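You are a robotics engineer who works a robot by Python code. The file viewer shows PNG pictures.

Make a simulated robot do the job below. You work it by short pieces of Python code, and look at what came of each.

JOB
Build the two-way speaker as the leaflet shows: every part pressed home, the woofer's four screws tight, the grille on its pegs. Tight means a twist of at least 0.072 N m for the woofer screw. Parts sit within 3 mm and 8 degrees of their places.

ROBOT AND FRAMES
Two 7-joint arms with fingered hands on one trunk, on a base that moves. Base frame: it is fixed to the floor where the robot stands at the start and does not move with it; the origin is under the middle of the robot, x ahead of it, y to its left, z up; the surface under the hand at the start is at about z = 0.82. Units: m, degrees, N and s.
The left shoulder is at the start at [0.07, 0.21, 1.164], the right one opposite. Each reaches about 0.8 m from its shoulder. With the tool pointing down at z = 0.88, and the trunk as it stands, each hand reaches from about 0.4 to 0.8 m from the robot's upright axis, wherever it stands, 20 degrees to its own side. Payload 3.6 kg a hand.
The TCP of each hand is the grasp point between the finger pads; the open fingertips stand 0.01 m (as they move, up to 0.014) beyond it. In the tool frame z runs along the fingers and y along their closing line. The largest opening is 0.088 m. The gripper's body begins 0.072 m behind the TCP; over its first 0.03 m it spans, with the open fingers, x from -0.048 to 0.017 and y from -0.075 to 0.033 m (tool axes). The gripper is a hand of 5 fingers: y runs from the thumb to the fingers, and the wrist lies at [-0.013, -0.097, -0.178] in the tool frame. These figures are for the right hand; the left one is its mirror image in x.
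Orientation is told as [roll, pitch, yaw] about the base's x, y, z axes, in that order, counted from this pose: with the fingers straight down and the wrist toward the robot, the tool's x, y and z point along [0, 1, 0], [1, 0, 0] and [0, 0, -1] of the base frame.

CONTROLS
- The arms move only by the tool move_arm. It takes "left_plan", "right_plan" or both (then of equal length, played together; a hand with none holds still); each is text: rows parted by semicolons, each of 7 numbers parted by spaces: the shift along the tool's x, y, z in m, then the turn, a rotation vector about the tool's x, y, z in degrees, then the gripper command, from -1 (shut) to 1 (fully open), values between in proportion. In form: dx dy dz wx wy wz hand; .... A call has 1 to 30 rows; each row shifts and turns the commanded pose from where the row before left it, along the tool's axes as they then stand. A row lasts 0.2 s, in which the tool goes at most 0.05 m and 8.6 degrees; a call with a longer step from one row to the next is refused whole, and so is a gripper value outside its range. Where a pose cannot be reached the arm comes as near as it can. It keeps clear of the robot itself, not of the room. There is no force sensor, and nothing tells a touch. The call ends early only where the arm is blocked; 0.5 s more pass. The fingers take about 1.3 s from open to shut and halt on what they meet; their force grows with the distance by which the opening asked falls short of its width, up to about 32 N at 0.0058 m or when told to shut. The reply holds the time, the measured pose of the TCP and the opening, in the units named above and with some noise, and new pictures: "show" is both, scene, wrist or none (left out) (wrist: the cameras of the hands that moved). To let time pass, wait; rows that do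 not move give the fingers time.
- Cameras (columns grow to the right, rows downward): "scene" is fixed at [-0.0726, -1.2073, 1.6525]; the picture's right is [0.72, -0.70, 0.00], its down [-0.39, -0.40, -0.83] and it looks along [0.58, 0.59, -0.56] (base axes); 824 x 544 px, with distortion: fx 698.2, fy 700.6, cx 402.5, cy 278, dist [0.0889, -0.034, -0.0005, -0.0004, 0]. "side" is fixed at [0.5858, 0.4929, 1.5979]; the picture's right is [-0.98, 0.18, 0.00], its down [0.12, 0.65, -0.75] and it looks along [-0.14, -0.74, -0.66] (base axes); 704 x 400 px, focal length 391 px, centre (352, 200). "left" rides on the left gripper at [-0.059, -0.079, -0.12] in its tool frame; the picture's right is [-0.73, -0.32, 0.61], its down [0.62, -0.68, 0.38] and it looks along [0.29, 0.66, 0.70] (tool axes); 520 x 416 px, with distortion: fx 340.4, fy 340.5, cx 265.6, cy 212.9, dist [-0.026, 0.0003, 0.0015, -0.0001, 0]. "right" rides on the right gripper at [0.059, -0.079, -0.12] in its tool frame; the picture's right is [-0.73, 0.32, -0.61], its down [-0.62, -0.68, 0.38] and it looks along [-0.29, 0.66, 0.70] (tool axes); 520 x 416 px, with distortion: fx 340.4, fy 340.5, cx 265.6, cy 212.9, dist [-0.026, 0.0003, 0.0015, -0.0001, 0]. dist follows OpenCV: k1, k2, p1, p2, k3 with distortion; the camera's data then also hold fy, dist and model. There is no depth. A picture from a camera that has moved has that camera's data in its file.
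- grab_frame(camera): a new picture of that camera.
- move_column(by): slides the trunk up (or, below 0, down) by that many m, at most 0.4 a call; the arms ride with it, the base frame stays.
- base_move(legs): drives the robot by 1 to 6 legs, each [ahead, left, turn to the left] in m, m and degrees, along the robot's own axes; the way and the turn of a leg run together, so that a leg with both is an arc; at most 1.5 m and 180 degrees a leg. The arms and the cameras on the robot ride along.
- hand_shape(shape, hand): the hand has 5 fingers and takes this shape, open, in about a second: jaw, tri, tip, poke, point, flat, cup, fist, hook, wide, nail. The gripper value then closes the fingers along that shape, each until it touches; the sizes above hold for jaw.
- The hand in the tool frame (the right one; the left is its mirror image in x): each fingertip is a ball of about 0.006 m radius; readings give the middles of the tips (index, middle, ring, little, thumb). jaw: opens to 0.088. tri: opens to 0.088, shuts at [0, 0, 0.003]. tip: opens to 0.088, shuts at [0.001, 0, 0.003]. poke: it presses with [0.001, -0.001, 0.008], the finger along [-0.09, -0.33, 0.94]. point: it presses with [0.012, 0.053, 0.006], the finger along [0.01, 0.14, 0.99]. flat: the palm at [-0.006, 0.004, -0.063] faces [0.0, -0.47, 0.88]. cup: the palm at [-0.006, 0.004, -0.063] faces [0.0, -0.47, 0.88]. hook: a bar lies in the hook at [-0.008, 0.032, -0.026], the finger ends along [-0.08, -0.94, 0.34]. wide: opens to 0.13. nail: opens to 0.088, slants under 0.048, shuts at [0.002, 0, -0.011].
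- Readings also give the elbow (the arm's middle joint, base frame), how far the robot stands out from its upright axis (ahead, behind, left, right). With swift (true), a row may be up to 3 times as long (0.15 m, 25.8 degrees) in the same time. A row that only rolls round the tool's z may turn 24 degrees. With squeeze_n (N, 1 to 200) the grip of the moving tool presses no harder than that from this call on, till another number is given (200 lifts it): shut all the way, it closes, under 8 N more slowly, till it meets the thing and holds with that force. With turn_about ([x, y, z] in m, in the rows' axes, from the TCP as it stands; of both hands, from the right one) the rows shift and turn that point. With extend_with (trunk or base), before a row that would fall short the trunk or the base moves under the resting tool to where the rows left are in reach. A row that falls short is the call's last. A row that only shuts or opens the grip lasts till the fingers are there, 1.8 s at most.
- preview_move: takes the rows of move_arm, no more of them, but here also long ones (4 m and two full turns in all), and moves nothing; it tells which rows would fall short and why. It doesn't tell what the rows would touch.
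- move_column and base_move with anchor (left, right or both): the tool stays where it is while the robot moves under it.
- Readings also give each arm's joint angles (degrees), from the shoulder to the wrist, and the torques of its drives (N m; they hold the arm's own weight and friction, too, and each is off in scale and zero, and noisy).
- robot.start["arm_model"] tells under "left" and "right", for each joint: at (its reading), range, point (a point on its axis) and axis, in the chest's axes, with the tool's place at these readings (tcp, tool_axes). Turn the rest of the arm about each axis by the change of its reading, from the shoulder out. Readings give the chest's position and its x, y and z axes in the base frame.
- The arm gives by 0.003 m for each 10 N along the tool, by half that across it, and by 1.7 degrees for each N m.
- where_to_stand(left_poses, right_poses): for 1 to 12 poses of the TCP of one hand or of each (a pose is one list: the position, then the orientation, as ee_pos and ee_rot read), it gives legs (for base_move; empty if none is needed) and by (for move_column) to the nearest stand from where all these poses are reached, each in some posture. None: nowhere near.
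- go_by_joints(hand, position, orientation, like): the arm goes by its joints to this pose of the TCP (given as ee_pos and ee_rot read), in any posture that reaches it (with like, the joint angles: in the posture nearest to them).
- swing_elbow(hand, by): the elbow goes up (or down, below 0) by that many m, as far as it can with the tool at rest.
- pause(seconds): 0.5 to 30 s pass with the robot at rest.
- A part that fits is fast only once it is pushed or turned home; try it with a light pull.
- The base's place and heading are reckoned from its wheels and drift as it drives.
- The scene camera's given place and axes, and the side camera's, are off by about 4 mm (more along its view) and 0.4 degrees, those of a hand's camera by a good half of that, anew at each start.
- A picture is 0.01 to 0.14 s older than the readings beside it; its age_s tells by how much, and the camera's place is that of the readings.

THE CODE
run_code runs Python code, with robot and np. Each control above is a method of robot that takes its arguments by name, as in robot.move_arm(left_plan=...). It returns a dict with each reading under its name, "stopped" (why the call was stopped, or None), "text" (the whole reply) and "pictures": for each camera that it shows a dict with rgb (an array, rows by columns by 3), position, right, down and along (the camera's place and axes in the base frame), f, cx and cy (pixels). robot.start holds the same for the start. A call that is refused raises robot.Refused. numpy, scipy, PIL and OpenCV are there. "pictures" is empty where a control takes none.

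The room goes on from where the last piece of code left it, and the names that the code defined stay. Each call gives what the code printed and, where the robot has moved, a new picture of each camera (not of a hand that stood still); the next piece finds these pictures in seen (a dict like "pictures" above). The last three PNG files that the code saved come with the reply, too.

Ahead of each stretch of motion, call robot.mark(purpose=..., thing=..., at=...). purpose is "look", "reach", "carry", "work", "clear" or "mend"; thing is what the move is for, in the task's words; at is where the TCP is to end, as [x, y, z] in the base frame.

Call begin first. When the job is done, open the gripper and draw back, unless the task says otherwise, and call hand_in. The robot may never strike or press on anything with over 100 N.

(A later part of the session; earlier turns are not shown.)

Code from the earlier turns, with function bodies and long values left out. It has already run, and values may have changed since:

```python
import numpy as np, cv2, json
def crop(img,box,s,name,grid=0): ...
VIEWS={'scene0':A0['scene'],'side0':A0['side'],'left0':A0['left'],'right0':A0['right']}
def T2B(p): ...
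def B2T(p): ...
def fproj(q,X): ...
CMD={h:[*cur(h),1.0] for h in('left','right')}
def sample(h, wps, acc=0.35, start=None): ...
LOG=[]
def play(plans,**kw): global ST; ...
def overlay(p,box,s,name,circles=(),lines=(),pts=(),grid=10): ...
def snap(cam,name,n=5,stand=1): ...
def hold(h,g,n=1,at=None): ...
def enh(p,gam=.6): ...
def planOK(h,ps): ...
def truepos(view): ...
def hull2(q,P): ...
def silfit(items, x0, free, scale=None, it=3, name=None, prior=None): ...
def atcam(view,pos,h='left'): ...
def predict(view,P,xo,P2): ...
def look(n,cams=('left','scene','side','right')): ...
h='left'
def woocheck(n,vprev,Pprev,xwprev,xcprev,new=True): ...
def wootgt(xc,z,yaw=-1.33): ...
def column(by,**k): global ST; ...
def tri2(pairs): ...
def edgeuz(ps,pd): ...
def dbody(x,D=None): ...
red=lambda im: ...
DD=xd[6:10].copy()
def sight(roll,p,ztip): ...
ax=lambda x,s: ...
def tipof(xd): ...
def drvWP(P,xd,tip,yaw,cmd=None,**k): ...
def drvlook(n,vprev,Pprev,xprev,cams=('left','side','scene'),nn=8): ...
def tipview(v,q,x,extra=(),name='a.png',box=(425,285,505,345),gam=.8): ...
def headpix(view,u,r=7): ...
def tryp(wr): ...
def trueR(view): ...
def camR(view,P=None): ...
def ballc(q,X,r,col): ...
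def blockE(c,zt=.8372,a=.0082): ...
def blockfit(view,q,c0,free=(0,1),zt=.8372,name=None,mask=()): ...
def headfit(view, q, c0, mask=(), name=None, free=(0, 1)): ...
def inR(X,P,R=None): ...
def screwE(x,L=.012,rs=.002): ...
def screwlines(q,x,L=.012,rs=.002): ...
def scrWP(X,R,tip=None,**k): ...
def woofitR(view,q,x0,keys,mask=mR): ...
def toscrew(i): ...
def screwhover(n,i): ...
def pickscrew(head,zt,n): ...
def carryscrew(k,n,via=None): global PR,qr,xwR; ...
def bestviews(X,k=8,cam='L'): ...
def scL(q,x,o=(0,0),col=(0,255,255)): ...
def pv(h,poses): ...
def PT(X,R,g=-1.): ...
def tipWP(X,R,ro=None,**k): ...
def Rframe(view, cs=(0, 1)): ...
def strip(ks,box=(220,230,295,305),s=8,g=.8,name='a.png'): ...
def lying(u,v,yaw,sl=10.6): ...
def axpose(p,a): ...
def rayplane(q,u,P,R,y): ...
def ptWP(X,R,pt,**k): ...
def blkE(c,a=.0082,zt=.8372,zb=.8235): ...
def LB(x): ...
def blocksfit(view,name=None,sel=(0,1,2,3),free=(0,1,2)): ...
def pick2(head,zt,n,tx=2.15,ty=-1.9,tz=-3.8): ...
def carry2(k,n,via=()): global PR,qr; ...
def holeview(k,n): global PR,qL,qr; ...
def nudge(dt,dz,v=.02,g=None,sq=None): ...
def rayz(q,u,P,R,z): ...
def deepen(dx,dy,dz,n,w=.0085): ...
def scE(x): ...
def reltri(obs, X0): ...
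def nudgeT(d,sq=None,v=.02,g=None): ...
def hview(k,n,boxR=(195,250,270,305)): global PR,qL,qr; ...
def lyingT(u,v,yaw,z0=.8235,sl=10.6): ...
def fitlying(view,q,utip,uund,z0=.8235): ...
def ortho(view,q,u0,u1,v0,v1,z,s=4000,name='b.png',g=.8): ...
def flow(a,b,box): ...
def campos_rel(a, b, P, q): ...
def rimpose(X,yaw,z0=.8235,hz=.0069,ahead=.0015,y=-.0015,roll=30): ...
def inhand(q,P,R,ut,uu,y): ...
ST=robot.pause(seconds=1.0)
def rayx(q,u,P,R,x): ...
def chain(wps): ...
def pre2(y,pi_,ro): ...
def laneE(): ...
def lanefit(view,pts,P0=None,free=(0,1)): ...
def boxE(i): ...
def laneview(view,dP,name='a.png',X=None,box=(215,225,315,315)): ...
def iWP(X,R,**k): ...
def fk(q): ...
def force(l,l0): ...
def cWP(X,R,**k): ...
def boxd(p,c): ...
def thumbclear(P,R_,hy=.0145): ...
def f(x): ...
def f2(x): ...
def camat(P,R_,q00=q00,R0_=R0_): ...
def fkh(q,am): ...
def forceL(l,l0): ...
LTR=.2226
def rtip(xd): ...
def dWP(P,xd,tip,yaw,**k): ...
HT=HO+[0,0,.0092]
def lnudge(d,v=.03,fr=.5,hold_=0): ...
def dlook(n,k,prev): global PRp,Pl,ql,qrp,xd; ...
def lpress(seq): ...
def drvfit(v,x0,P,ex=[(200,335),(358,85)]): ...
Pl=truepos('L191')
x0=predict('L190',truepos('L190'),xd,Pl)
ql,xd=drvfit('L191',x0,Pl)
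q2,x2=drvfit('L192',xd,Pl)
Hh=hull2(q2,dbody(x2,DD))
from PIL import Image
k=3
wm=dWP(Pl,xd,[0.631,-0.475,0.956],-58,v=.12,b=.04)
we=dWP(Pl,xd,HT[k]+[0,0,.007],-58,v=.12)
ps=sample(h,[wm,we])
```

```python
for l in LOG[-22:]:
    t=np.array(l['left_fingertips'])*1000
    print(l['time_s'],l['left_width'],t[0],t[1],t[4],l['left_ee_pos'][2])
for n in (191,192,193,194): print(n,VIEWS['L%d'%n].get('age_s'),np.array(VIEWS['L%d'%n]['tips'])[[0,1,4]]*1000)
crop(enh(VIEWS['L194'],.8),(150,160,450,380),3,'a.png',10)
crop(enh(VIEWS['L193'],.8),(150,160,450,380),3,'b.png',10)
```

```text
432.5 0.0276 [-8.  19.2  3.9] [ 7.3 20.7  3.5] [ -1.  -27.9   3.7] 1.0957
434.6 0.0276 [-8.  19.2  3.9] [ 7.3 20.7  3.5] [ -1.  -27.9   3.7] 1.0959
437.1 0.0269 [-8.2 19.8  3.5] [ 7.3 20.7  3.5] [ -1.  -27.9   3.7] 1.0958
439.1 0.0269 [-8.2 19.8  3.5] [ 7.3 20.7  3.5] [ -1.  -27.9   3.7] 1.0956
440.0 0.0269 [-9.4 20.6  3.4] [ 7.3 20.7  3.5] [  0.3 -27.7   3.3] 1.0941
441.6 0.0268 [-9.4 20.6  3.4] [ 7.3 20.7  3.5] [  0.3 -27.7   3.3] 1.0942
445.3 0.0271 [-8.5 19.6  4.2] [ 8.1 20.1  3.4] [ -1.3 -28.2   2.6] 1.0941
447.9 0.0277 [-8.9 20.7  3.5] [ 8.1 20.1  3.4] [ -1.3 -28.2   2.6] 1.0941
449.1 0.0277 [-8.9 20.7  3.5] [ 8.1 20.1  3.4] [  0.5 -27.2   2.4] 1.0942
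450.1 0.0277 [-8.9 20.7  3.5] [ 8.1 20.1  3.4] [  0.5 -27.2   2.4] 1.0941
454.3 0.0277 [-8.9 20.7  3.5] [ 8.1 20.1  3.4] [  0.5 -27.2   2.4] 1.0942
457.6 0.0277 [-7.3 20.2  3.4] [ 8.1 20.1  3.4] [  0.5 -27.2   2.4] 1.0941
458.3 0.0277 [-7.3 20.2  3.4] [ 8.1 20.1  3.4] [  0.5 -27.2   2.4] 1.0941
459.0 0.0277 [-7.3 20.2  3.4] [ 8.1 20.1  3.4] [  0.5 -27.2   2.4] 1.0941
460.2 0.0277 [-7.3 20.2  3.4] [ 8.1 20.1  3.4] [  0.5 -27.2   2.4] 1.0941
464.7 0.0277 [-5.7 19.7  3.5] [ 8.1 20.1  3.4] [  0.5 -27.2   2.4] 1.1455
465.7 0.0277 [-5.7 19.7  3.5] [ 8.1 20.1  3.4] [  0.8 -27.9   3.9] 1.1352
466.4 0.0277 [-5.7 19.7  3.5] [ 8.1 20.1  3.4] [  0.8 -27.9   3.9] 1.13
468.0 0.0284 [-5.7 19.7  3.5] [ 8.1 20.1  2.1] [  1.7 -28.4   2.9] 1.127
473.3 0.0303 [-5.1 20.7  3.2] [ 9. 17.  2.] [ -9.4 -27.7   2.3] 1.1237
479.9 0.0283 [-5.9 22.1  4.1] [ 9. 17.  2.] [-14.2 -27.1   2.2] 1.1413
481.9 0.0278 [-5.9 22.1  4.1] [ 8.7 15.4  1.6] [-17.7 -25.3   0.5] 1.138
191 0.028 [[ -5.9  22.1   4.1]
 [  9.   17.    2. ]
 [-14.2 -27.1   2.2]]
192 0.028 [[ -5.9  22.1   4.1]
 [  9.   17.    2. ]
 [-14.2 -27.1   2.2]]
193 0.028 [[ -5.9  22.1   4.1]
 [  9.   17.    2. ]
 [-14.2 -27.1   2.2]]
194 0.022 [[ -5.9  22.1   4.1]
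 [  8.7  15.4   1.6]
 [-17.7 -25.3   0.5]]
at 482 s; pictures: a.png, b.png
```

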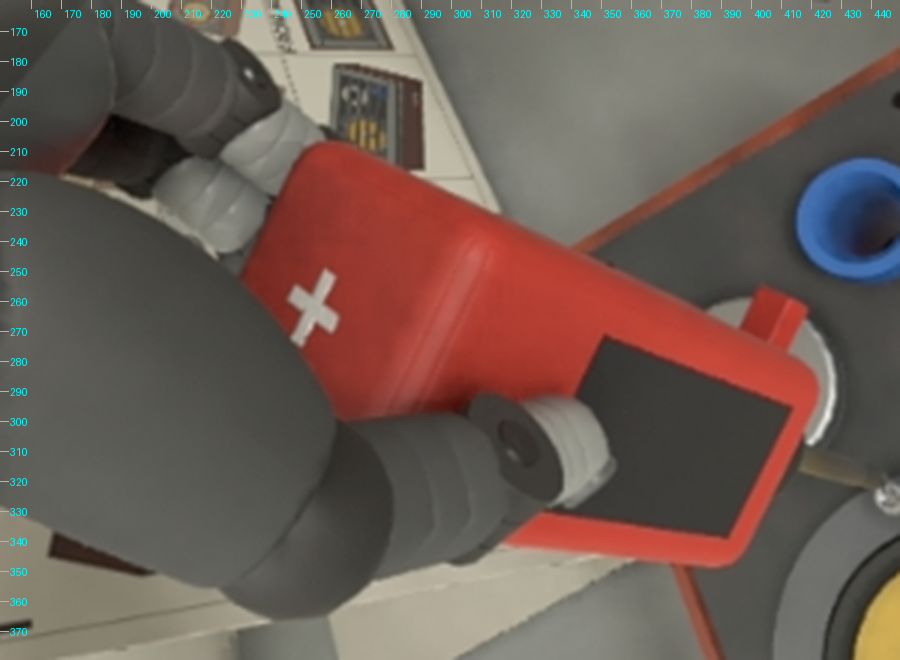

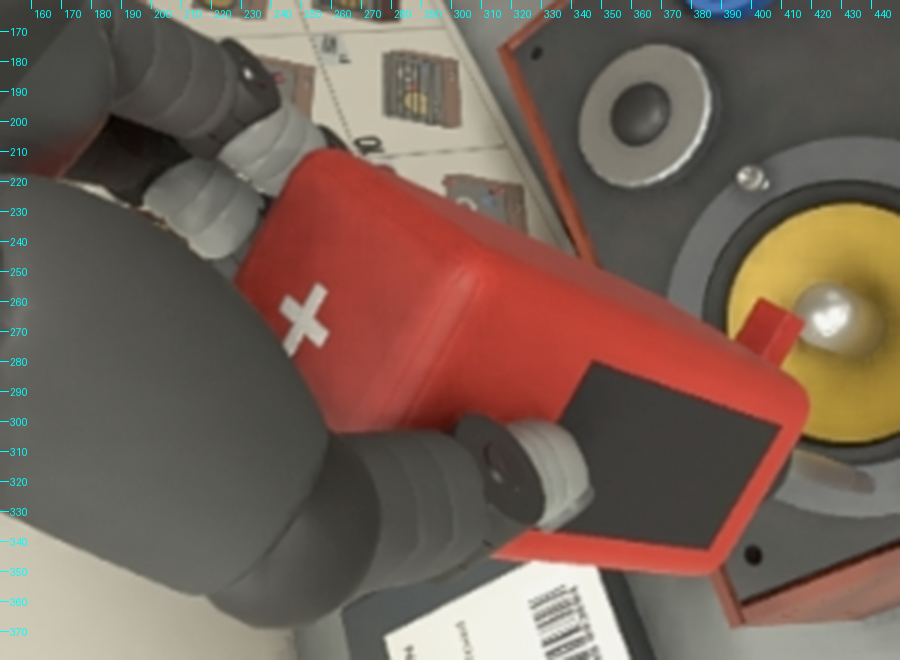

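```python
robot.mark(purpose='mend',thing='grip on the power driver',at=list(CMD[h][0]))
play({h:hold(h,-1,2)},squeeze_n=13)
print(np.array(ST['left_fingertips'])[[0,1,4]]*1000)
dlook(195,k,194)
```

```text
TEXT: ["left joints allow a turn about the tool's z of: [40.0, -110.0]"]
left t 482.9 T [ 0.6347 -0.538   1.1379] rpy [  6.2  -0.8 -80.9] err mm [ 2.6  2.7 -0.5] deg [-0.4  0.2  0.2] w 0.0309 chest 1.2324 
   q [106.1, 11.1, -97.0, 79.8, 110.8, -51.0, -17.8] 
   tq [21.27, 1.23, 5.96, -1.37, 0.11, 1.0, 0.14] stopped None
[[ -4.9  21.8   4.3]
 [  8.7  15.4   1.6]
 [-15.8 -26.4   2.1]]
L195 tool by cam pose [ 0.6343 -0.5393  1.1392] minus cmd [2.2 1.4 0.8] [-0.29 -0.    0.06]
R195 tool by cam pose [ 0.5578 -0.6634  1.0025] minus cmd [-2.2  1.6  2.5] [-0.19 -0.23 -0.11]
fit [ 0.6265 -0.5361  1.1604] [  0.3  -0.5 -56. ] [] n 223 med 0.11 sd [0.29 0.26 0.23 0.09 0.18 0.28]
slip [ 0.61  1.42 -0.11  0.13 -0.77 -3.02] tip [ 0.6287 -0.5359  0.9414] moved [ 3.4  0.5 -0.1]
L head [446.8008 322.8719] tip [443.0786 323.7681] R head [226.2639 150.6686] model tip-head [1.4853 0.7845 6.4011]
at 483 s; pictures: scene, side, a.png, b.png
```

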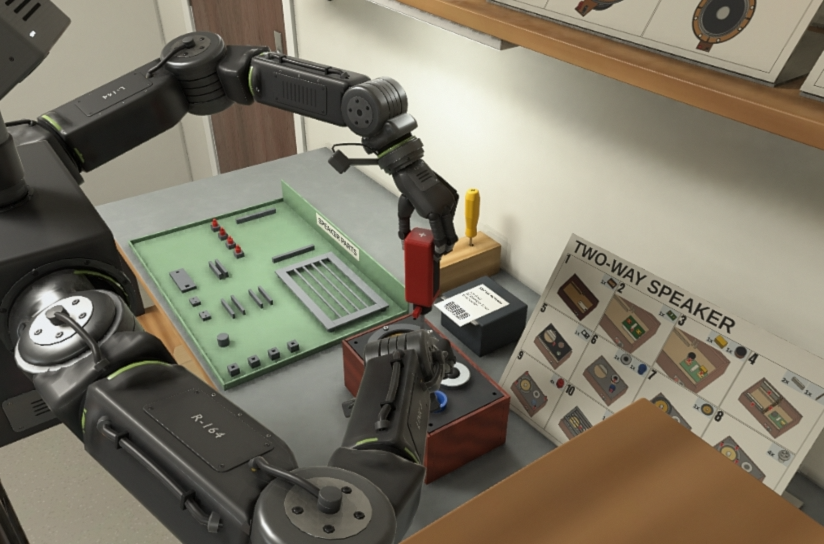

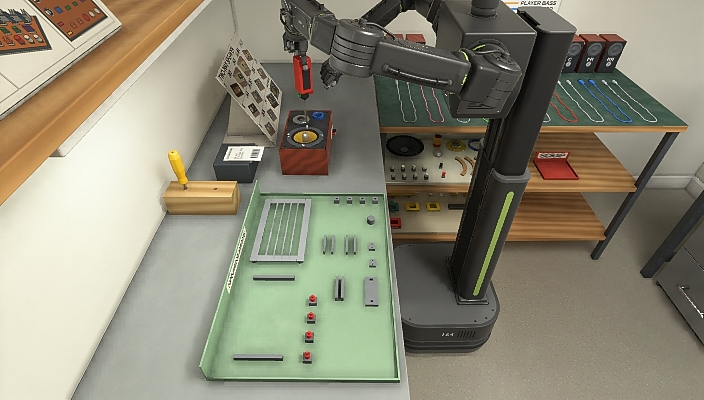

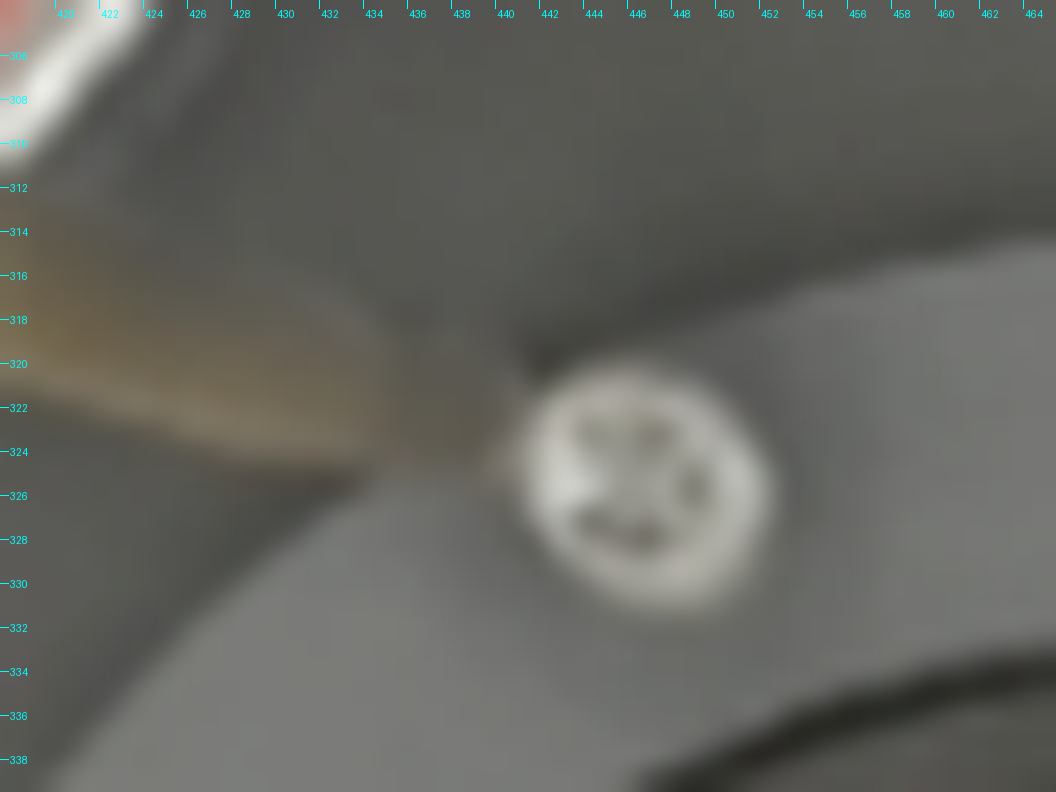

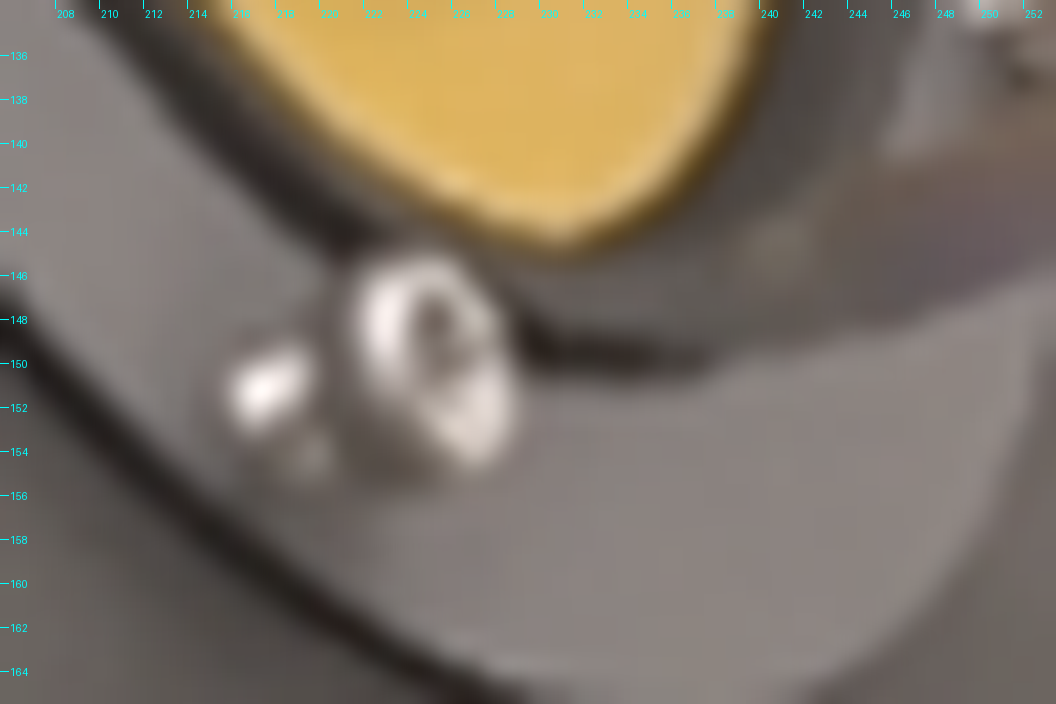

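```python
ST=robot.pause(seconds=2.0); LOG.append({k_:v for k_,v in ST.items() if k_!='pictures'})
print(ST['time_s'],ST['left_width'],np.array(ST['left_fingertips'])[[0,1,4]]*1000)
dlook(196,k,195)
```

```text
484.9 0.0319 [[ -6.7  21.6   4.3]
 [  6.7  16.7   2.6]
 [-15.8 -26.4   2.1]]
L196 tool by cam pose [ 0.6342 -0.5393  1.1392] minus cmd [2.2 1.4 0.8] [-0.29  0.    0.06]
R196 tool by cam pose [ 0.5578 -0.6633  1.0025] minus cmd [-2.2  1.7  2.5] [-0.19 -0.23 -0.11]
fit [ 0.6265 -0.5365  1.1604] [  0.5  -0.3 -56.5] [] n 223 med 0.11 sd [0.29 0.27 0.23 0.09 0.18 0.27]
slip [ 0.02 -0.35  0.03  0.17  0.18 -0.46] tip [ 0.6284 -0.5354  0.9414] moved [-0.3  0.5  0. ]
L head [446.7467 322.9135] tip [443.7024 324.2426] R head [226.2687 150.7267] model tip-head [1.1531 1.2948 6.4317]
at 485 s; pictures: scene, side, a.png, b.png
```

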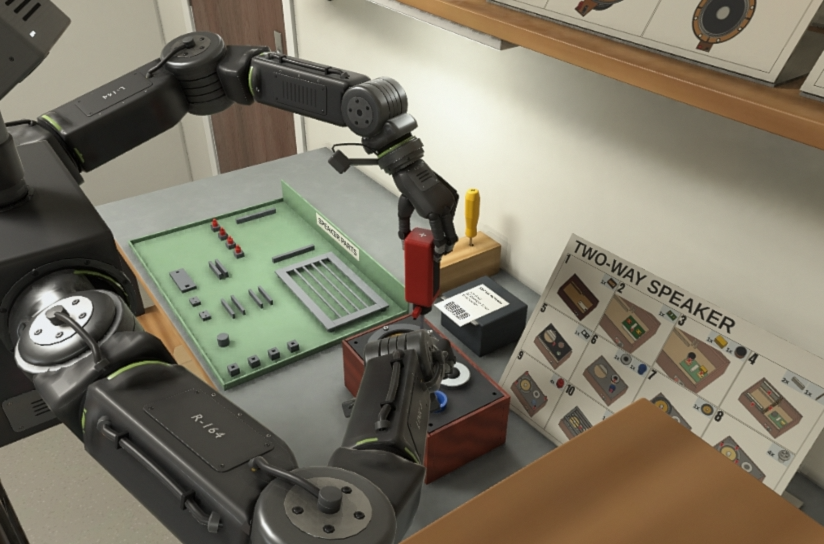

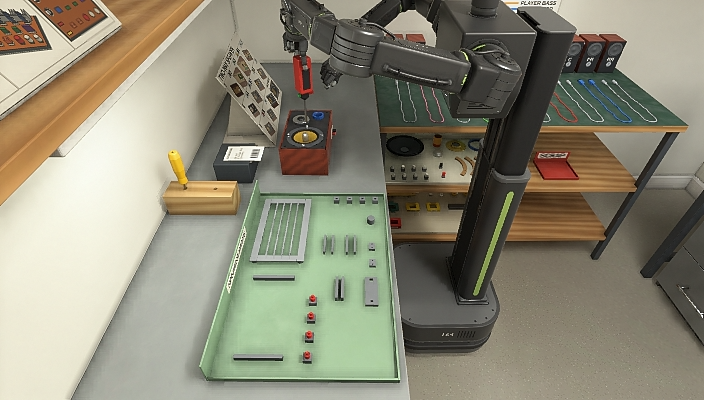

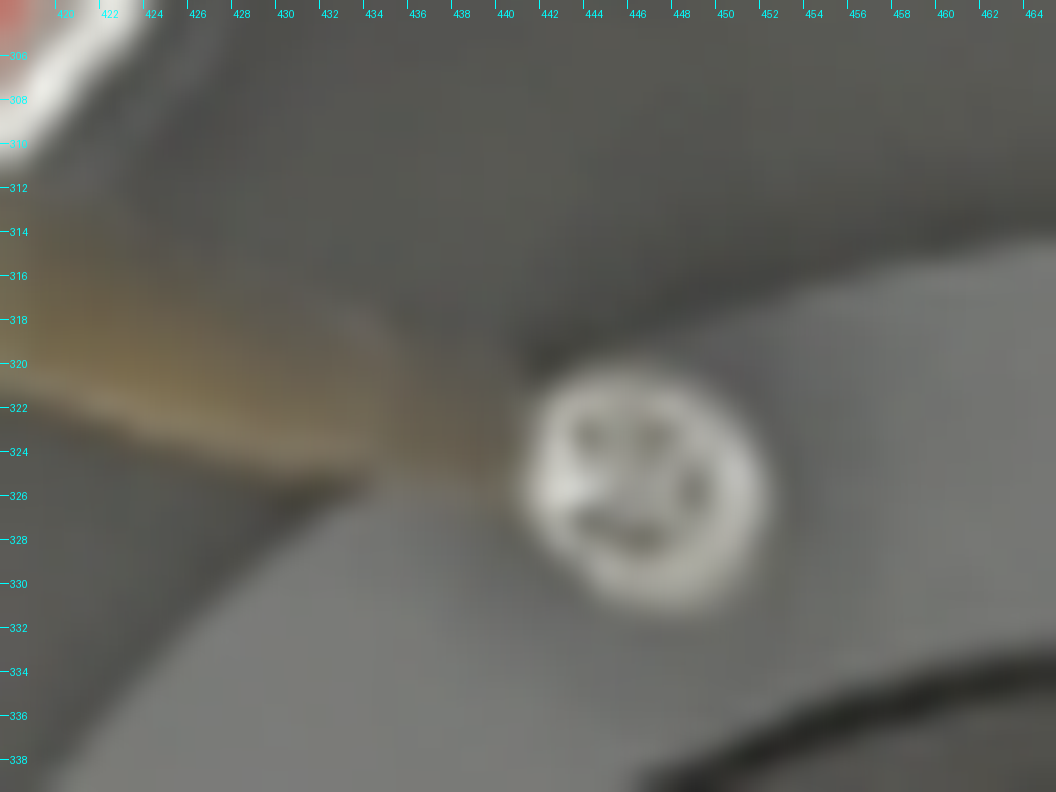

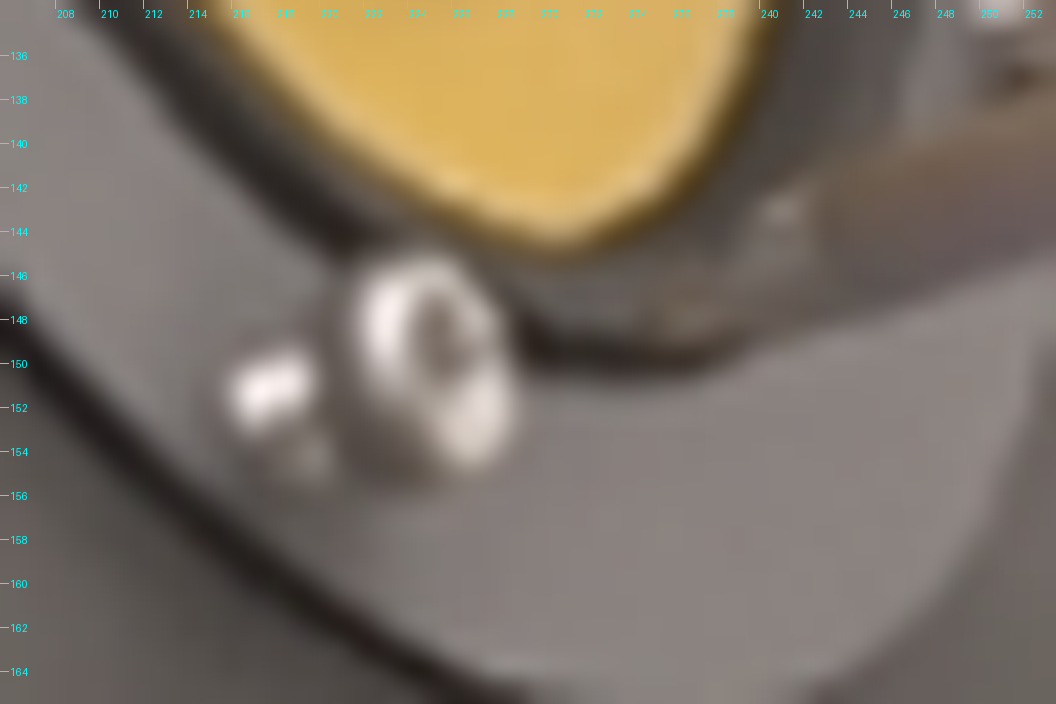

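```python
play({h:hold(h,-1,3)},squeeze_n=7)
print(np.array(ST['left_fingertips'])[[0,1,4]]*1000)
dlook(197,k,196)
```

```text
TEXT: ["left joints allow a turn about the tool's z of: [40.0, -110.0]"]
left t 486.0 T [ 0.6346 -0.5381  1.1379] rpy [  6.2  -0.8 -80.9] err mm [ 2.5  2.7 -0.5] deg [-0.4  0.2  0.2] w 0.0336 chest 1.2324 
   q [106.1, 11.1, -97.0, 79.8, 110.8, -51.0, -17.8] 
   tq [21.09, 1.37, 6.05, -1.47, 0.16, 0.95, 0.08] stopped None
[[ -6.7  21.6   4.3]
 [  7.9  17.9   3. ]
 [ -9.4 -29.3   2.5]]
L197 tool by cam pose [ 0.6342 -0.5394  1.1392] minus cmd [2.2 1.4 0.8] [-0.29  0.01  0.06]
R197 tool by cam pose [ 0.5578 -0.6633  1.0025] minus cmd [-2.2  1.7  2.5] [-0.19 -0.24 -0.11]
fit [ 0.6298 -0.536   1.1598] [  1.4  -0.4 -66.3] [] n 217 med 0.1 sd [0.27 0.29 0.25 0.1  0.19 0.28]
slip [ 3.26  0.47 -0.63  0.9  -0.08 -9.88] tip [ 0.6337 -0.5325  0.9409] moved [ 5.3  2.9 -0.6]
L head [446.7351 322.9219] tip [439.6817 330.2739] R head [226.2647 150.7276] model tip-head [6.5159 4.1874 5.8453]
at 486 s; pictures: scene, side, a.png, b.png
```

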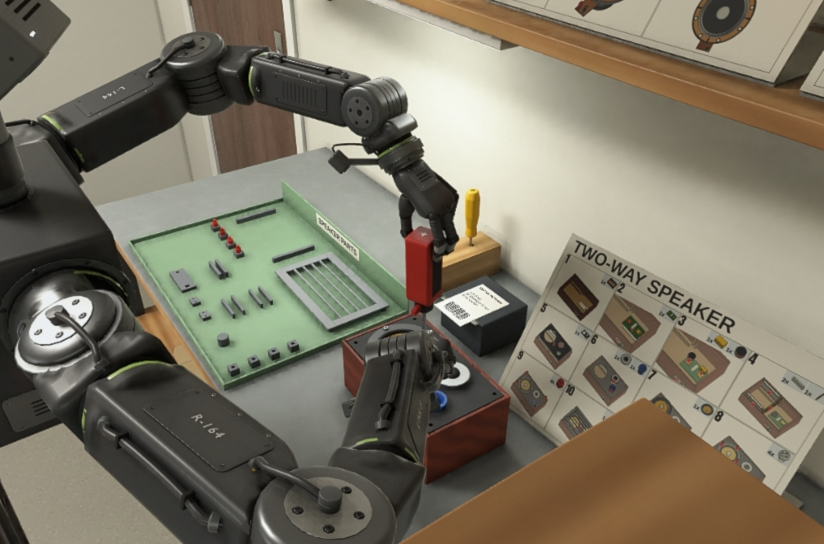

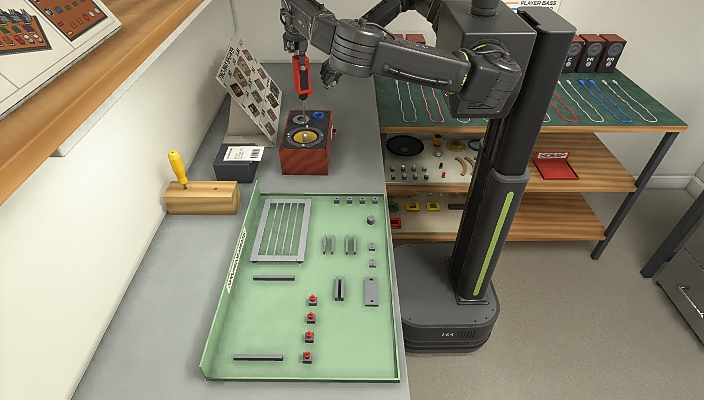

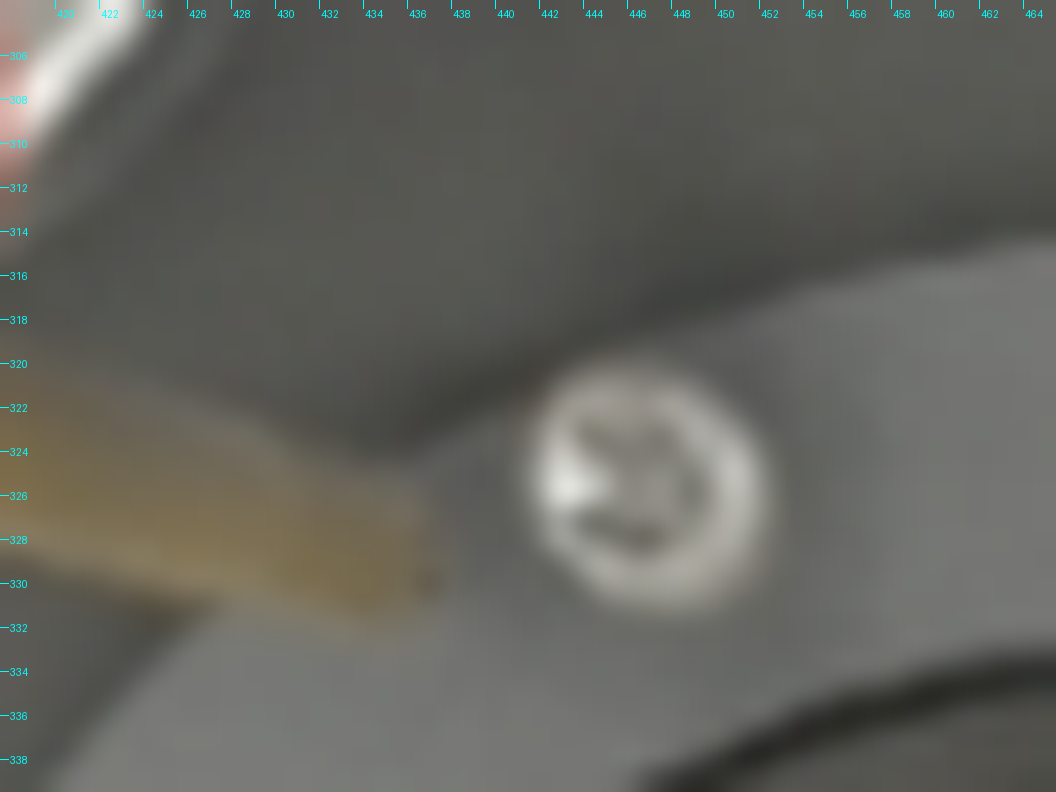

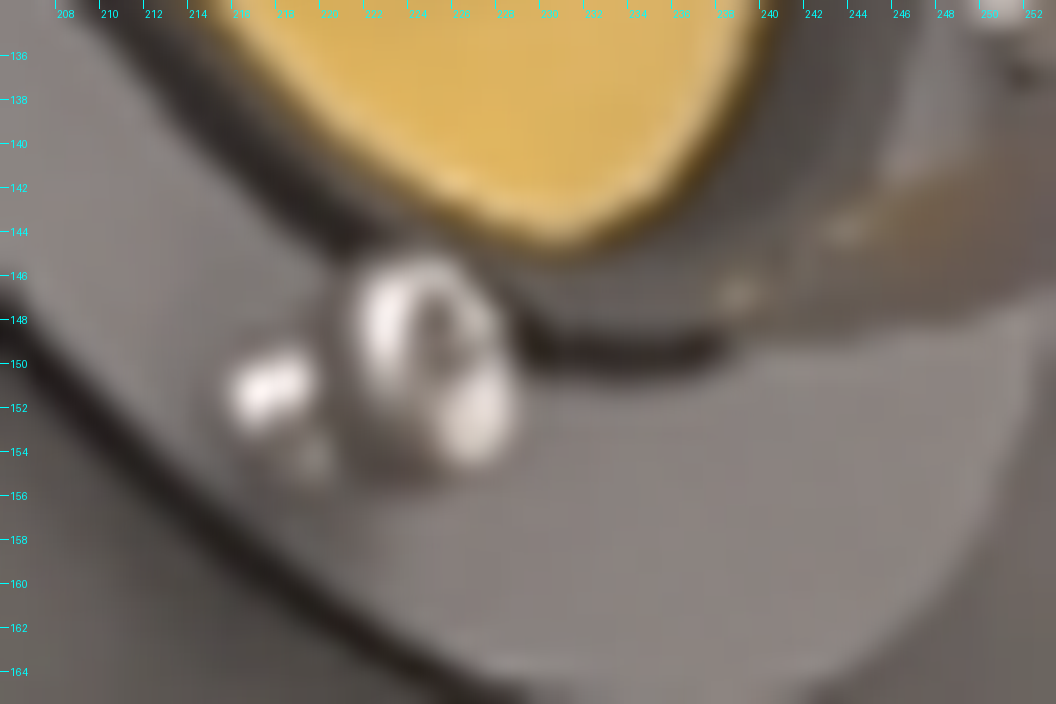

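```python
def wait(s):
    global ST
    ST=robot.pause(seconds=s); LOG.append({k_:v for k_,v in ST.items() if k_!='pictures'})
    print(ST['time_s'],ST['left_width'],np.array(ST['left_fingertips'])[[0,1,4]]*1000)
wait(1.5)
dlook(198,k,197)
```

```text
487.5 0.0342 [[ -6.7  21.6   4.3]
 [  7.9  19.1   2.3]
 [ -7.8 -29.1   2.4]]
L198 tool by cam pose [ 0.6342 -0.5394  1.1391] minus cmd [2.1 1.4 0.8] [-0.3   0.02  0.06]
R198 tool by cam pose [ 0.5578 -0.6633  1.0024] minus cmd [-2.2  1.7  2.4] [-0.19 -0.23 -0.11]
fit [ 0.6301 -0.5359  1.1598] [  0.9  -0.2 -66.9] [] n 217 med 0.1 sd [0.26 0.28 0.24 0.1  0.18 0.27]
slip [ 0.38  0.09 -0.01 -0.54  0.19 -0.57] tip [ 0.6324 -0.5337  0.9408] moved [-1.2 -1.2 -0. ]
L head [446.7259 322.927 ] tip [440.3873 328.2538] R head [226.3224 150.7056] model tip-head [5.2358 2.9756 5.7909]
at 487 s; pictures: scene, side, a.png, b.png
```

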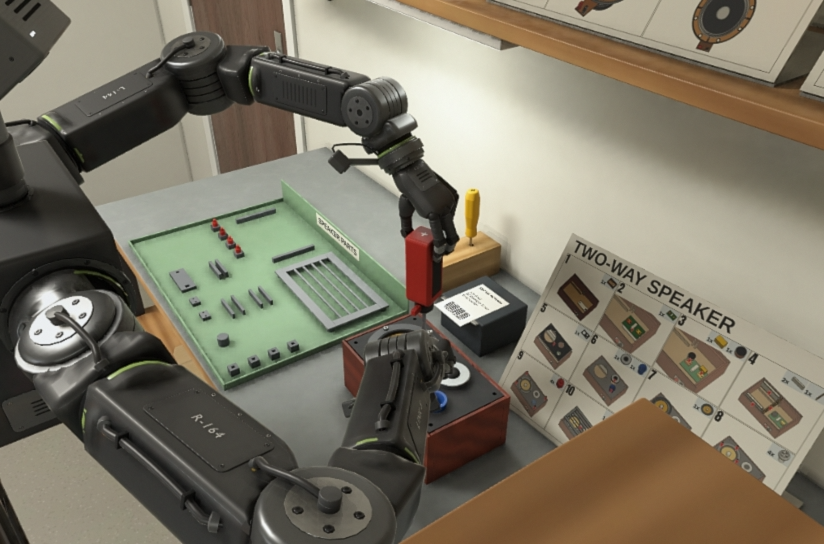

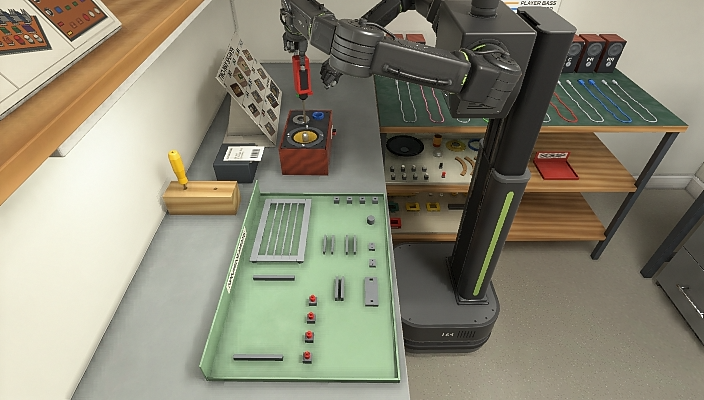

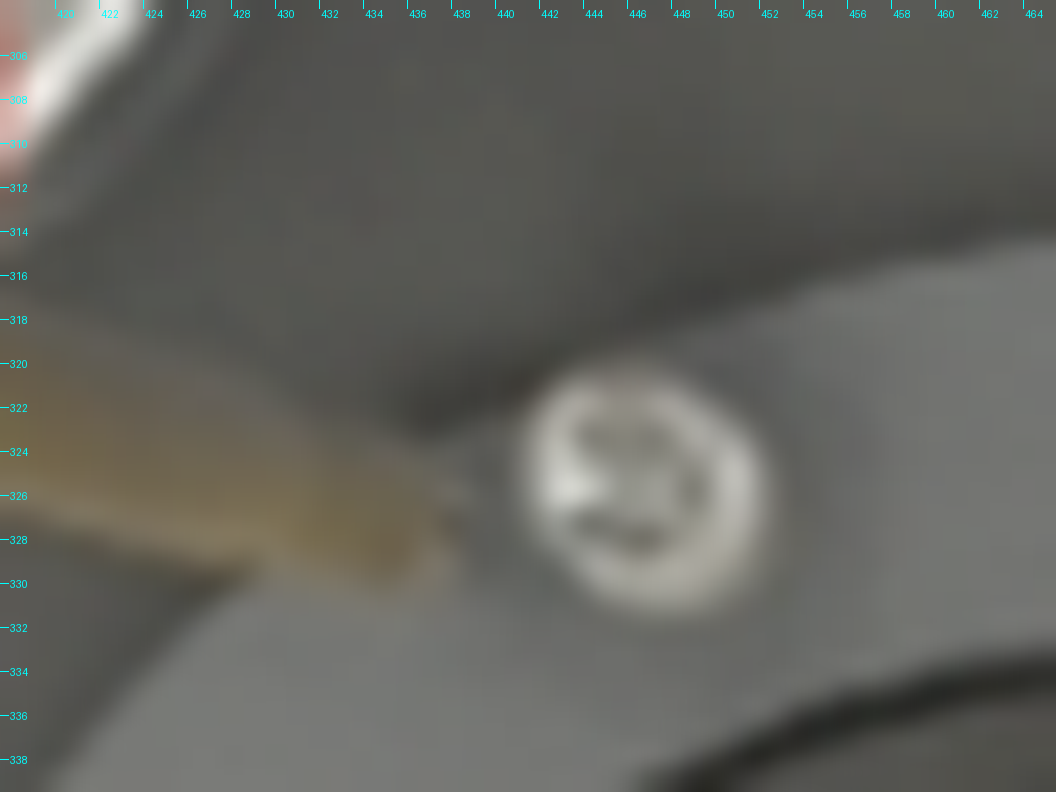

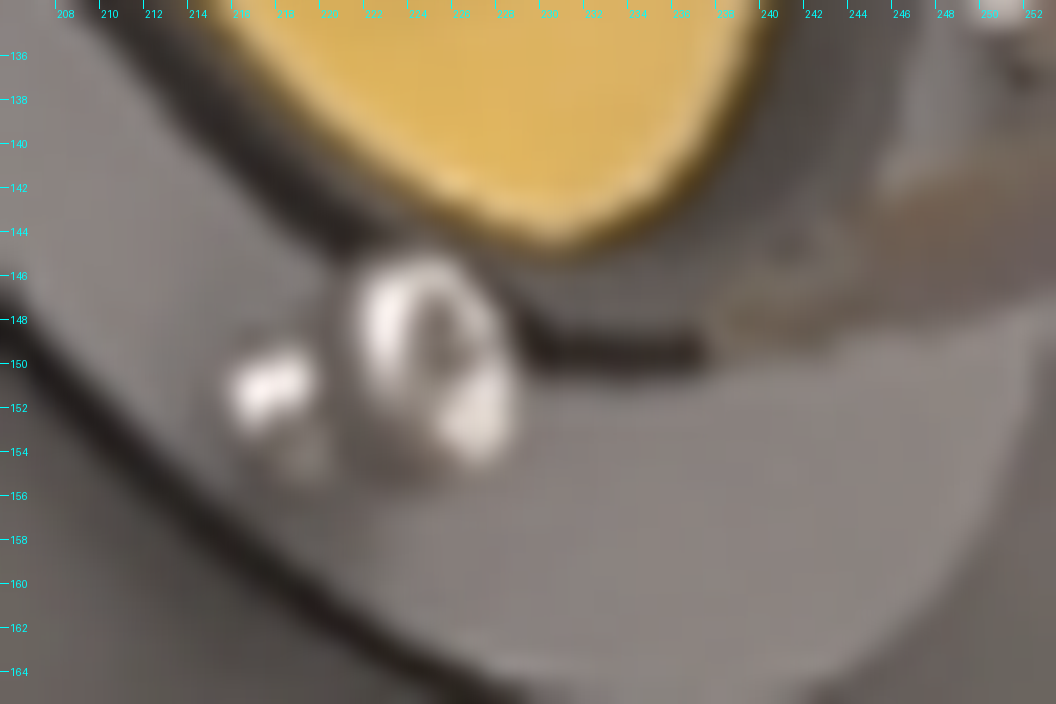

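```python
for i,l in enumerate(LOG[-40:]):
    print(i-40,l['time_s'],l['left_width'],np.round(l['left_ee_pos'],3),l['left_ee_rot'],l['left_joint torques'])
```

```text
-40 403.7 0.0278 [ 0.544 -0.229  1.096] [11.1, -1.3, -100.7] [13.96, -1.85, 5.89, -0.37, 0.61, 0.55, 0.07]
-39 404.7 0.0278 [ 0.544 -0.229  1.096] [11.1, -1.2, -100.6] [14.0, -2.61, 5.95, -0.31, 0.61, 0.55, 0.1]
-38 407.4 0.0278 [ 0.544 -0.229  1.096] [11.1, -1.2, -100.7] [14.2, -2.01, 6.04, -0.17, 0.6, 0.56, 0.1]
-37 411.9 0.0282 [ 0.544 -0.229  1.096] [11.1, -1.2, -100.6] [14.19, -2.54, 5.81, -0.36, 0.62, 0.54, 0.12]
-36 412.7 0.0282 [ 0.544 -0.229  1.096] [11.1, -1.2, -100.7] [14.22, -1.9, 5.85, -0.34, 0.62, 0.52, 0.09]
-35 413.4 0.0282 [ 0.544 -0.229  1.096] [11.0, -1.2, -100.6] [14.11, -1.9, 6.02, -0.26, 0.61, 0.54, 0.13]
-34 414.8 0.0276 [ 0.544 -0.229  1.096] [11.0, -1.2, -100.6] [14.15, -2.14, 5.92, -0.36, 0.61, 0.55, 0.12]
-33 420.2 0.0276 [ 0.544 -0.229  1.096] [11.1, -1.2, -100.7] [13.64, -1.68, 6.0, -0.39, 0.61, 0.53, 0.08]
-32 421.3 0.0276 [ 0.544 -0.229  1.096] [11.1, -1.2, -100.7] [14.08, -1.84, 6.11, -0.41, 0.65, 0.51, 0.11]
-31 422.5 0.0276 [ 0.543 -0.228  1.096] [11.0, -1.3, -100.6] [14.42, -2.5, 5.94, -0.5, 0.61, 0.57, 0.11]
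-30 424.7 0.0276 [ 0.544 -0.228  1.096] [11.0, -1.3, -100.6] [14.32, -1.58, 5.99, -0.31, 0.61, 0.51, 0.11]
-29 426.7 0.0276 [ 0.544 -0.229  1.096] [11.0, -1.3, -100.6] [13.72, -2.47, 5.91, -0.59, 0.6, 0.58, 0.05]
-28 429.3 0.0276 [ 0.544 -0.229  1.096] [11.0, -1.3, -100.6] [14.17, -1.8, 5.98, -0.28, 0.61, 0.54, 0.11]
-27 431.0 0.0276 [ 0.544 -0.23   1.096] [11.2, -1.1, -100.7] [13.62, -1.4, 5.88, -0.36, 0.61, 0.55, 0.06]
-26 432.5 0.0276 [ 0.544 -0.23   1.096] [11.2, -1.2, -100.7] [13.65, -1.58, 5.84, -0.33, 0.59, 0.56, 0.09]
-25 434.6 0.0276 [ 0.544 -0.231  1.096] [11.2, -1.1, -100.7] [14.29, -1.31, 5.98, -0.18, 0.61, 0.51, 0.09]
-24 437.1 0.0269 [ 0.544 -0.229  1.096] [11.1, -1.2, -100.5] [14.28, -2.55, 5.98, -0.27, 0.56, 0.61, 0.14]
-23 439.1 0.0269 [ 0.544 -0.229  1.096] [11.2, -1.2, -100.8] [13.85, -2.46, 5.94, -0.33, 0.62, 0.55, 0.1]
-22 440.0 0.0269 [ 0.545 -0.23   1.094] [11.2, -1.2, -100.8] [14.21, -1.94, 6.06, -0.32, 0.63, 0.5, 0.08]
-21 441.6 0.0268 [ 0.545 -0.23   1.094] [11.2, -1.2, -100.8] [14.48, -2.16, 5.92, -0.34, 0.63, 0.54, 0.09]
-20 445.3 0.0271 [ 0.545 -0.23   1.094] [11.2, -1.2, -100.8] [14.17, -2.4, 5.92, -0.33, 0.61, 0.53, 0.11]
-19 447.9 0.0277 [ 0.545 -0.229  1.094] [11.1, -1.2, -100.6] [14.16, -2.85, 6.0, -0.28, 0.61, 0.57, 0.1]
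-18 449.1 0.0277 [ 0.545 -0.23   1.094] [11.1, -1.2, -100.6] [13.56, -2.98, 5.92, -0.57, 0.63, 0.5, 0.06]
-17 450.1 0.0277 [ 0.545 -0.229  1.094] [11.1, -1.2, -100.6] [14.3, -2.55, 6.06, -0.25, 0.6, 0.58, 0.16]
-16 454.3 0.0277 [ 0.545 -0.229  1.094] [11.1, -1.2, -100.6] [14.49, -2.98, 6.02, -0.46, 0.61, 0.52, 0.11]
-15 457.6 0.0277 [ 0.545 -0.23   1.094] [11.1, -1.2, -100.7] [13.99, -2.79, 5.89, -0.5, 0.62, 0.54, 0.08]
-14 458.3 0.0277 [ 0.545 -0.23   1.094] [11.1, -1.2, -100.6] [14.0, -2.31, 5.93, -0.29, 0.6, 0.54, 0.11]
-13 459.0 0.0277 [ 0.545 -0.23   1.094] [11.1, -1.2, -100.6] [14.0, -2.45, 5.92, -0.36, 0.62, 0.53, 0.09]
-12 460.2 0.0277 [ 0.545 -0.23   1.094] [11.1, -1.2, -100.6] [14.04, -2.34, 6.11, -0.42, 0.6, 0.55, 0.09]
-11 464.7 0.0277 [ 0.546 -0.535  1.146] [10.2, -0.2, -91.3] [19.78, 0.03, 6.35, -1.47, 0.12, 0.88, 0.07]
-10 465.7 0.0277 [ 0.546 -0.537  1.135] [10.2, -0.2, -91.3] [19.54, 0.03, 6.01, -1.23, 0.01, 1.06, 0.13]
-9 466.4 0.0277 [ 0.546 -0.536  1.13 ] [10.2, -0.4, -91.3] [18.42, 0.17, 5.28, -0.98, -0.01, 0.74, 0.14]
-8 468.0 0.0284 [ 0.544 -0.539  1.127] [10.5, -0.4, -91.2] [11.1, -1.87, 0.79, -0.34, -0.06, -0.87, 0.06]
-7 473.3 0.0303 [ 0.543 -0.537  1.124] [10.4, -0.1, -91.0] [10.33, -1.83, 0.15, -0.31, -0.06, -0.5, 0.02]
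-6 479.9 0.0283 [ 0.546 -0.536  1.141] [10.2, -0.3, -91.3] [20.78, 0.4, 5.99, -1.12, 0.06, 1.04, 0.14]
-5 481.9 0.0278 [ 0.533 -0.639  1.138] [6.2, -0.8, -90.8] [20.65, 1.86, 5.8, -1.29, 0.06, 1.06, 0.12]
-4 482.9 0.0309 [ 0.533 -0.639  1.138] [6.2, -0.8, -90.8] [21.27, 1.23, 5.96, -1.37, 0.11, 1.0, 0.14]
-3 484.9 0.0319 [ 0.533 -0.639  1.138] [6.2, -0.8, -90.8] [21.3, 1.2, 6.04, -1.38, 0.15, 0.95, 0.13]
-2 486.0 0.0336 [ 0.533 -0.639  1.138] [6.2, -0.8, -90.8] [21.09, 1.37, 6.05, -1.47, 0.16, 0.95, 0.08]
-1 487.5 0.0342 [ 0.533 -0.639  1.138] [6.2, -0.8, -90.8] [21.37, 1.35, 5.73, -1.55, 0.12, 0.94, 0.13]
at 487 s; pictures: none, as the robot has not moved
```

```python
idx=[i for i,l in enumerate(LOG) if l['left_ee_pos'][0]>0.7 and l['left_ee_pos'][2]>1.0 and l['time_s']>300]
for i in idx:
    l=LOG[i]; print(i,l['time_s'],l['left_width'],np.round(l['left_ee_pos'],3),l['left_ee_rot'],l['left_joint torques'])
for a in idx[:-1]:
    print(a,idx[-1],forceL(LOG[idx[-1]],LOG[a]))
```

```text
at 487 s; pictures: none, as the robot has not moved
```

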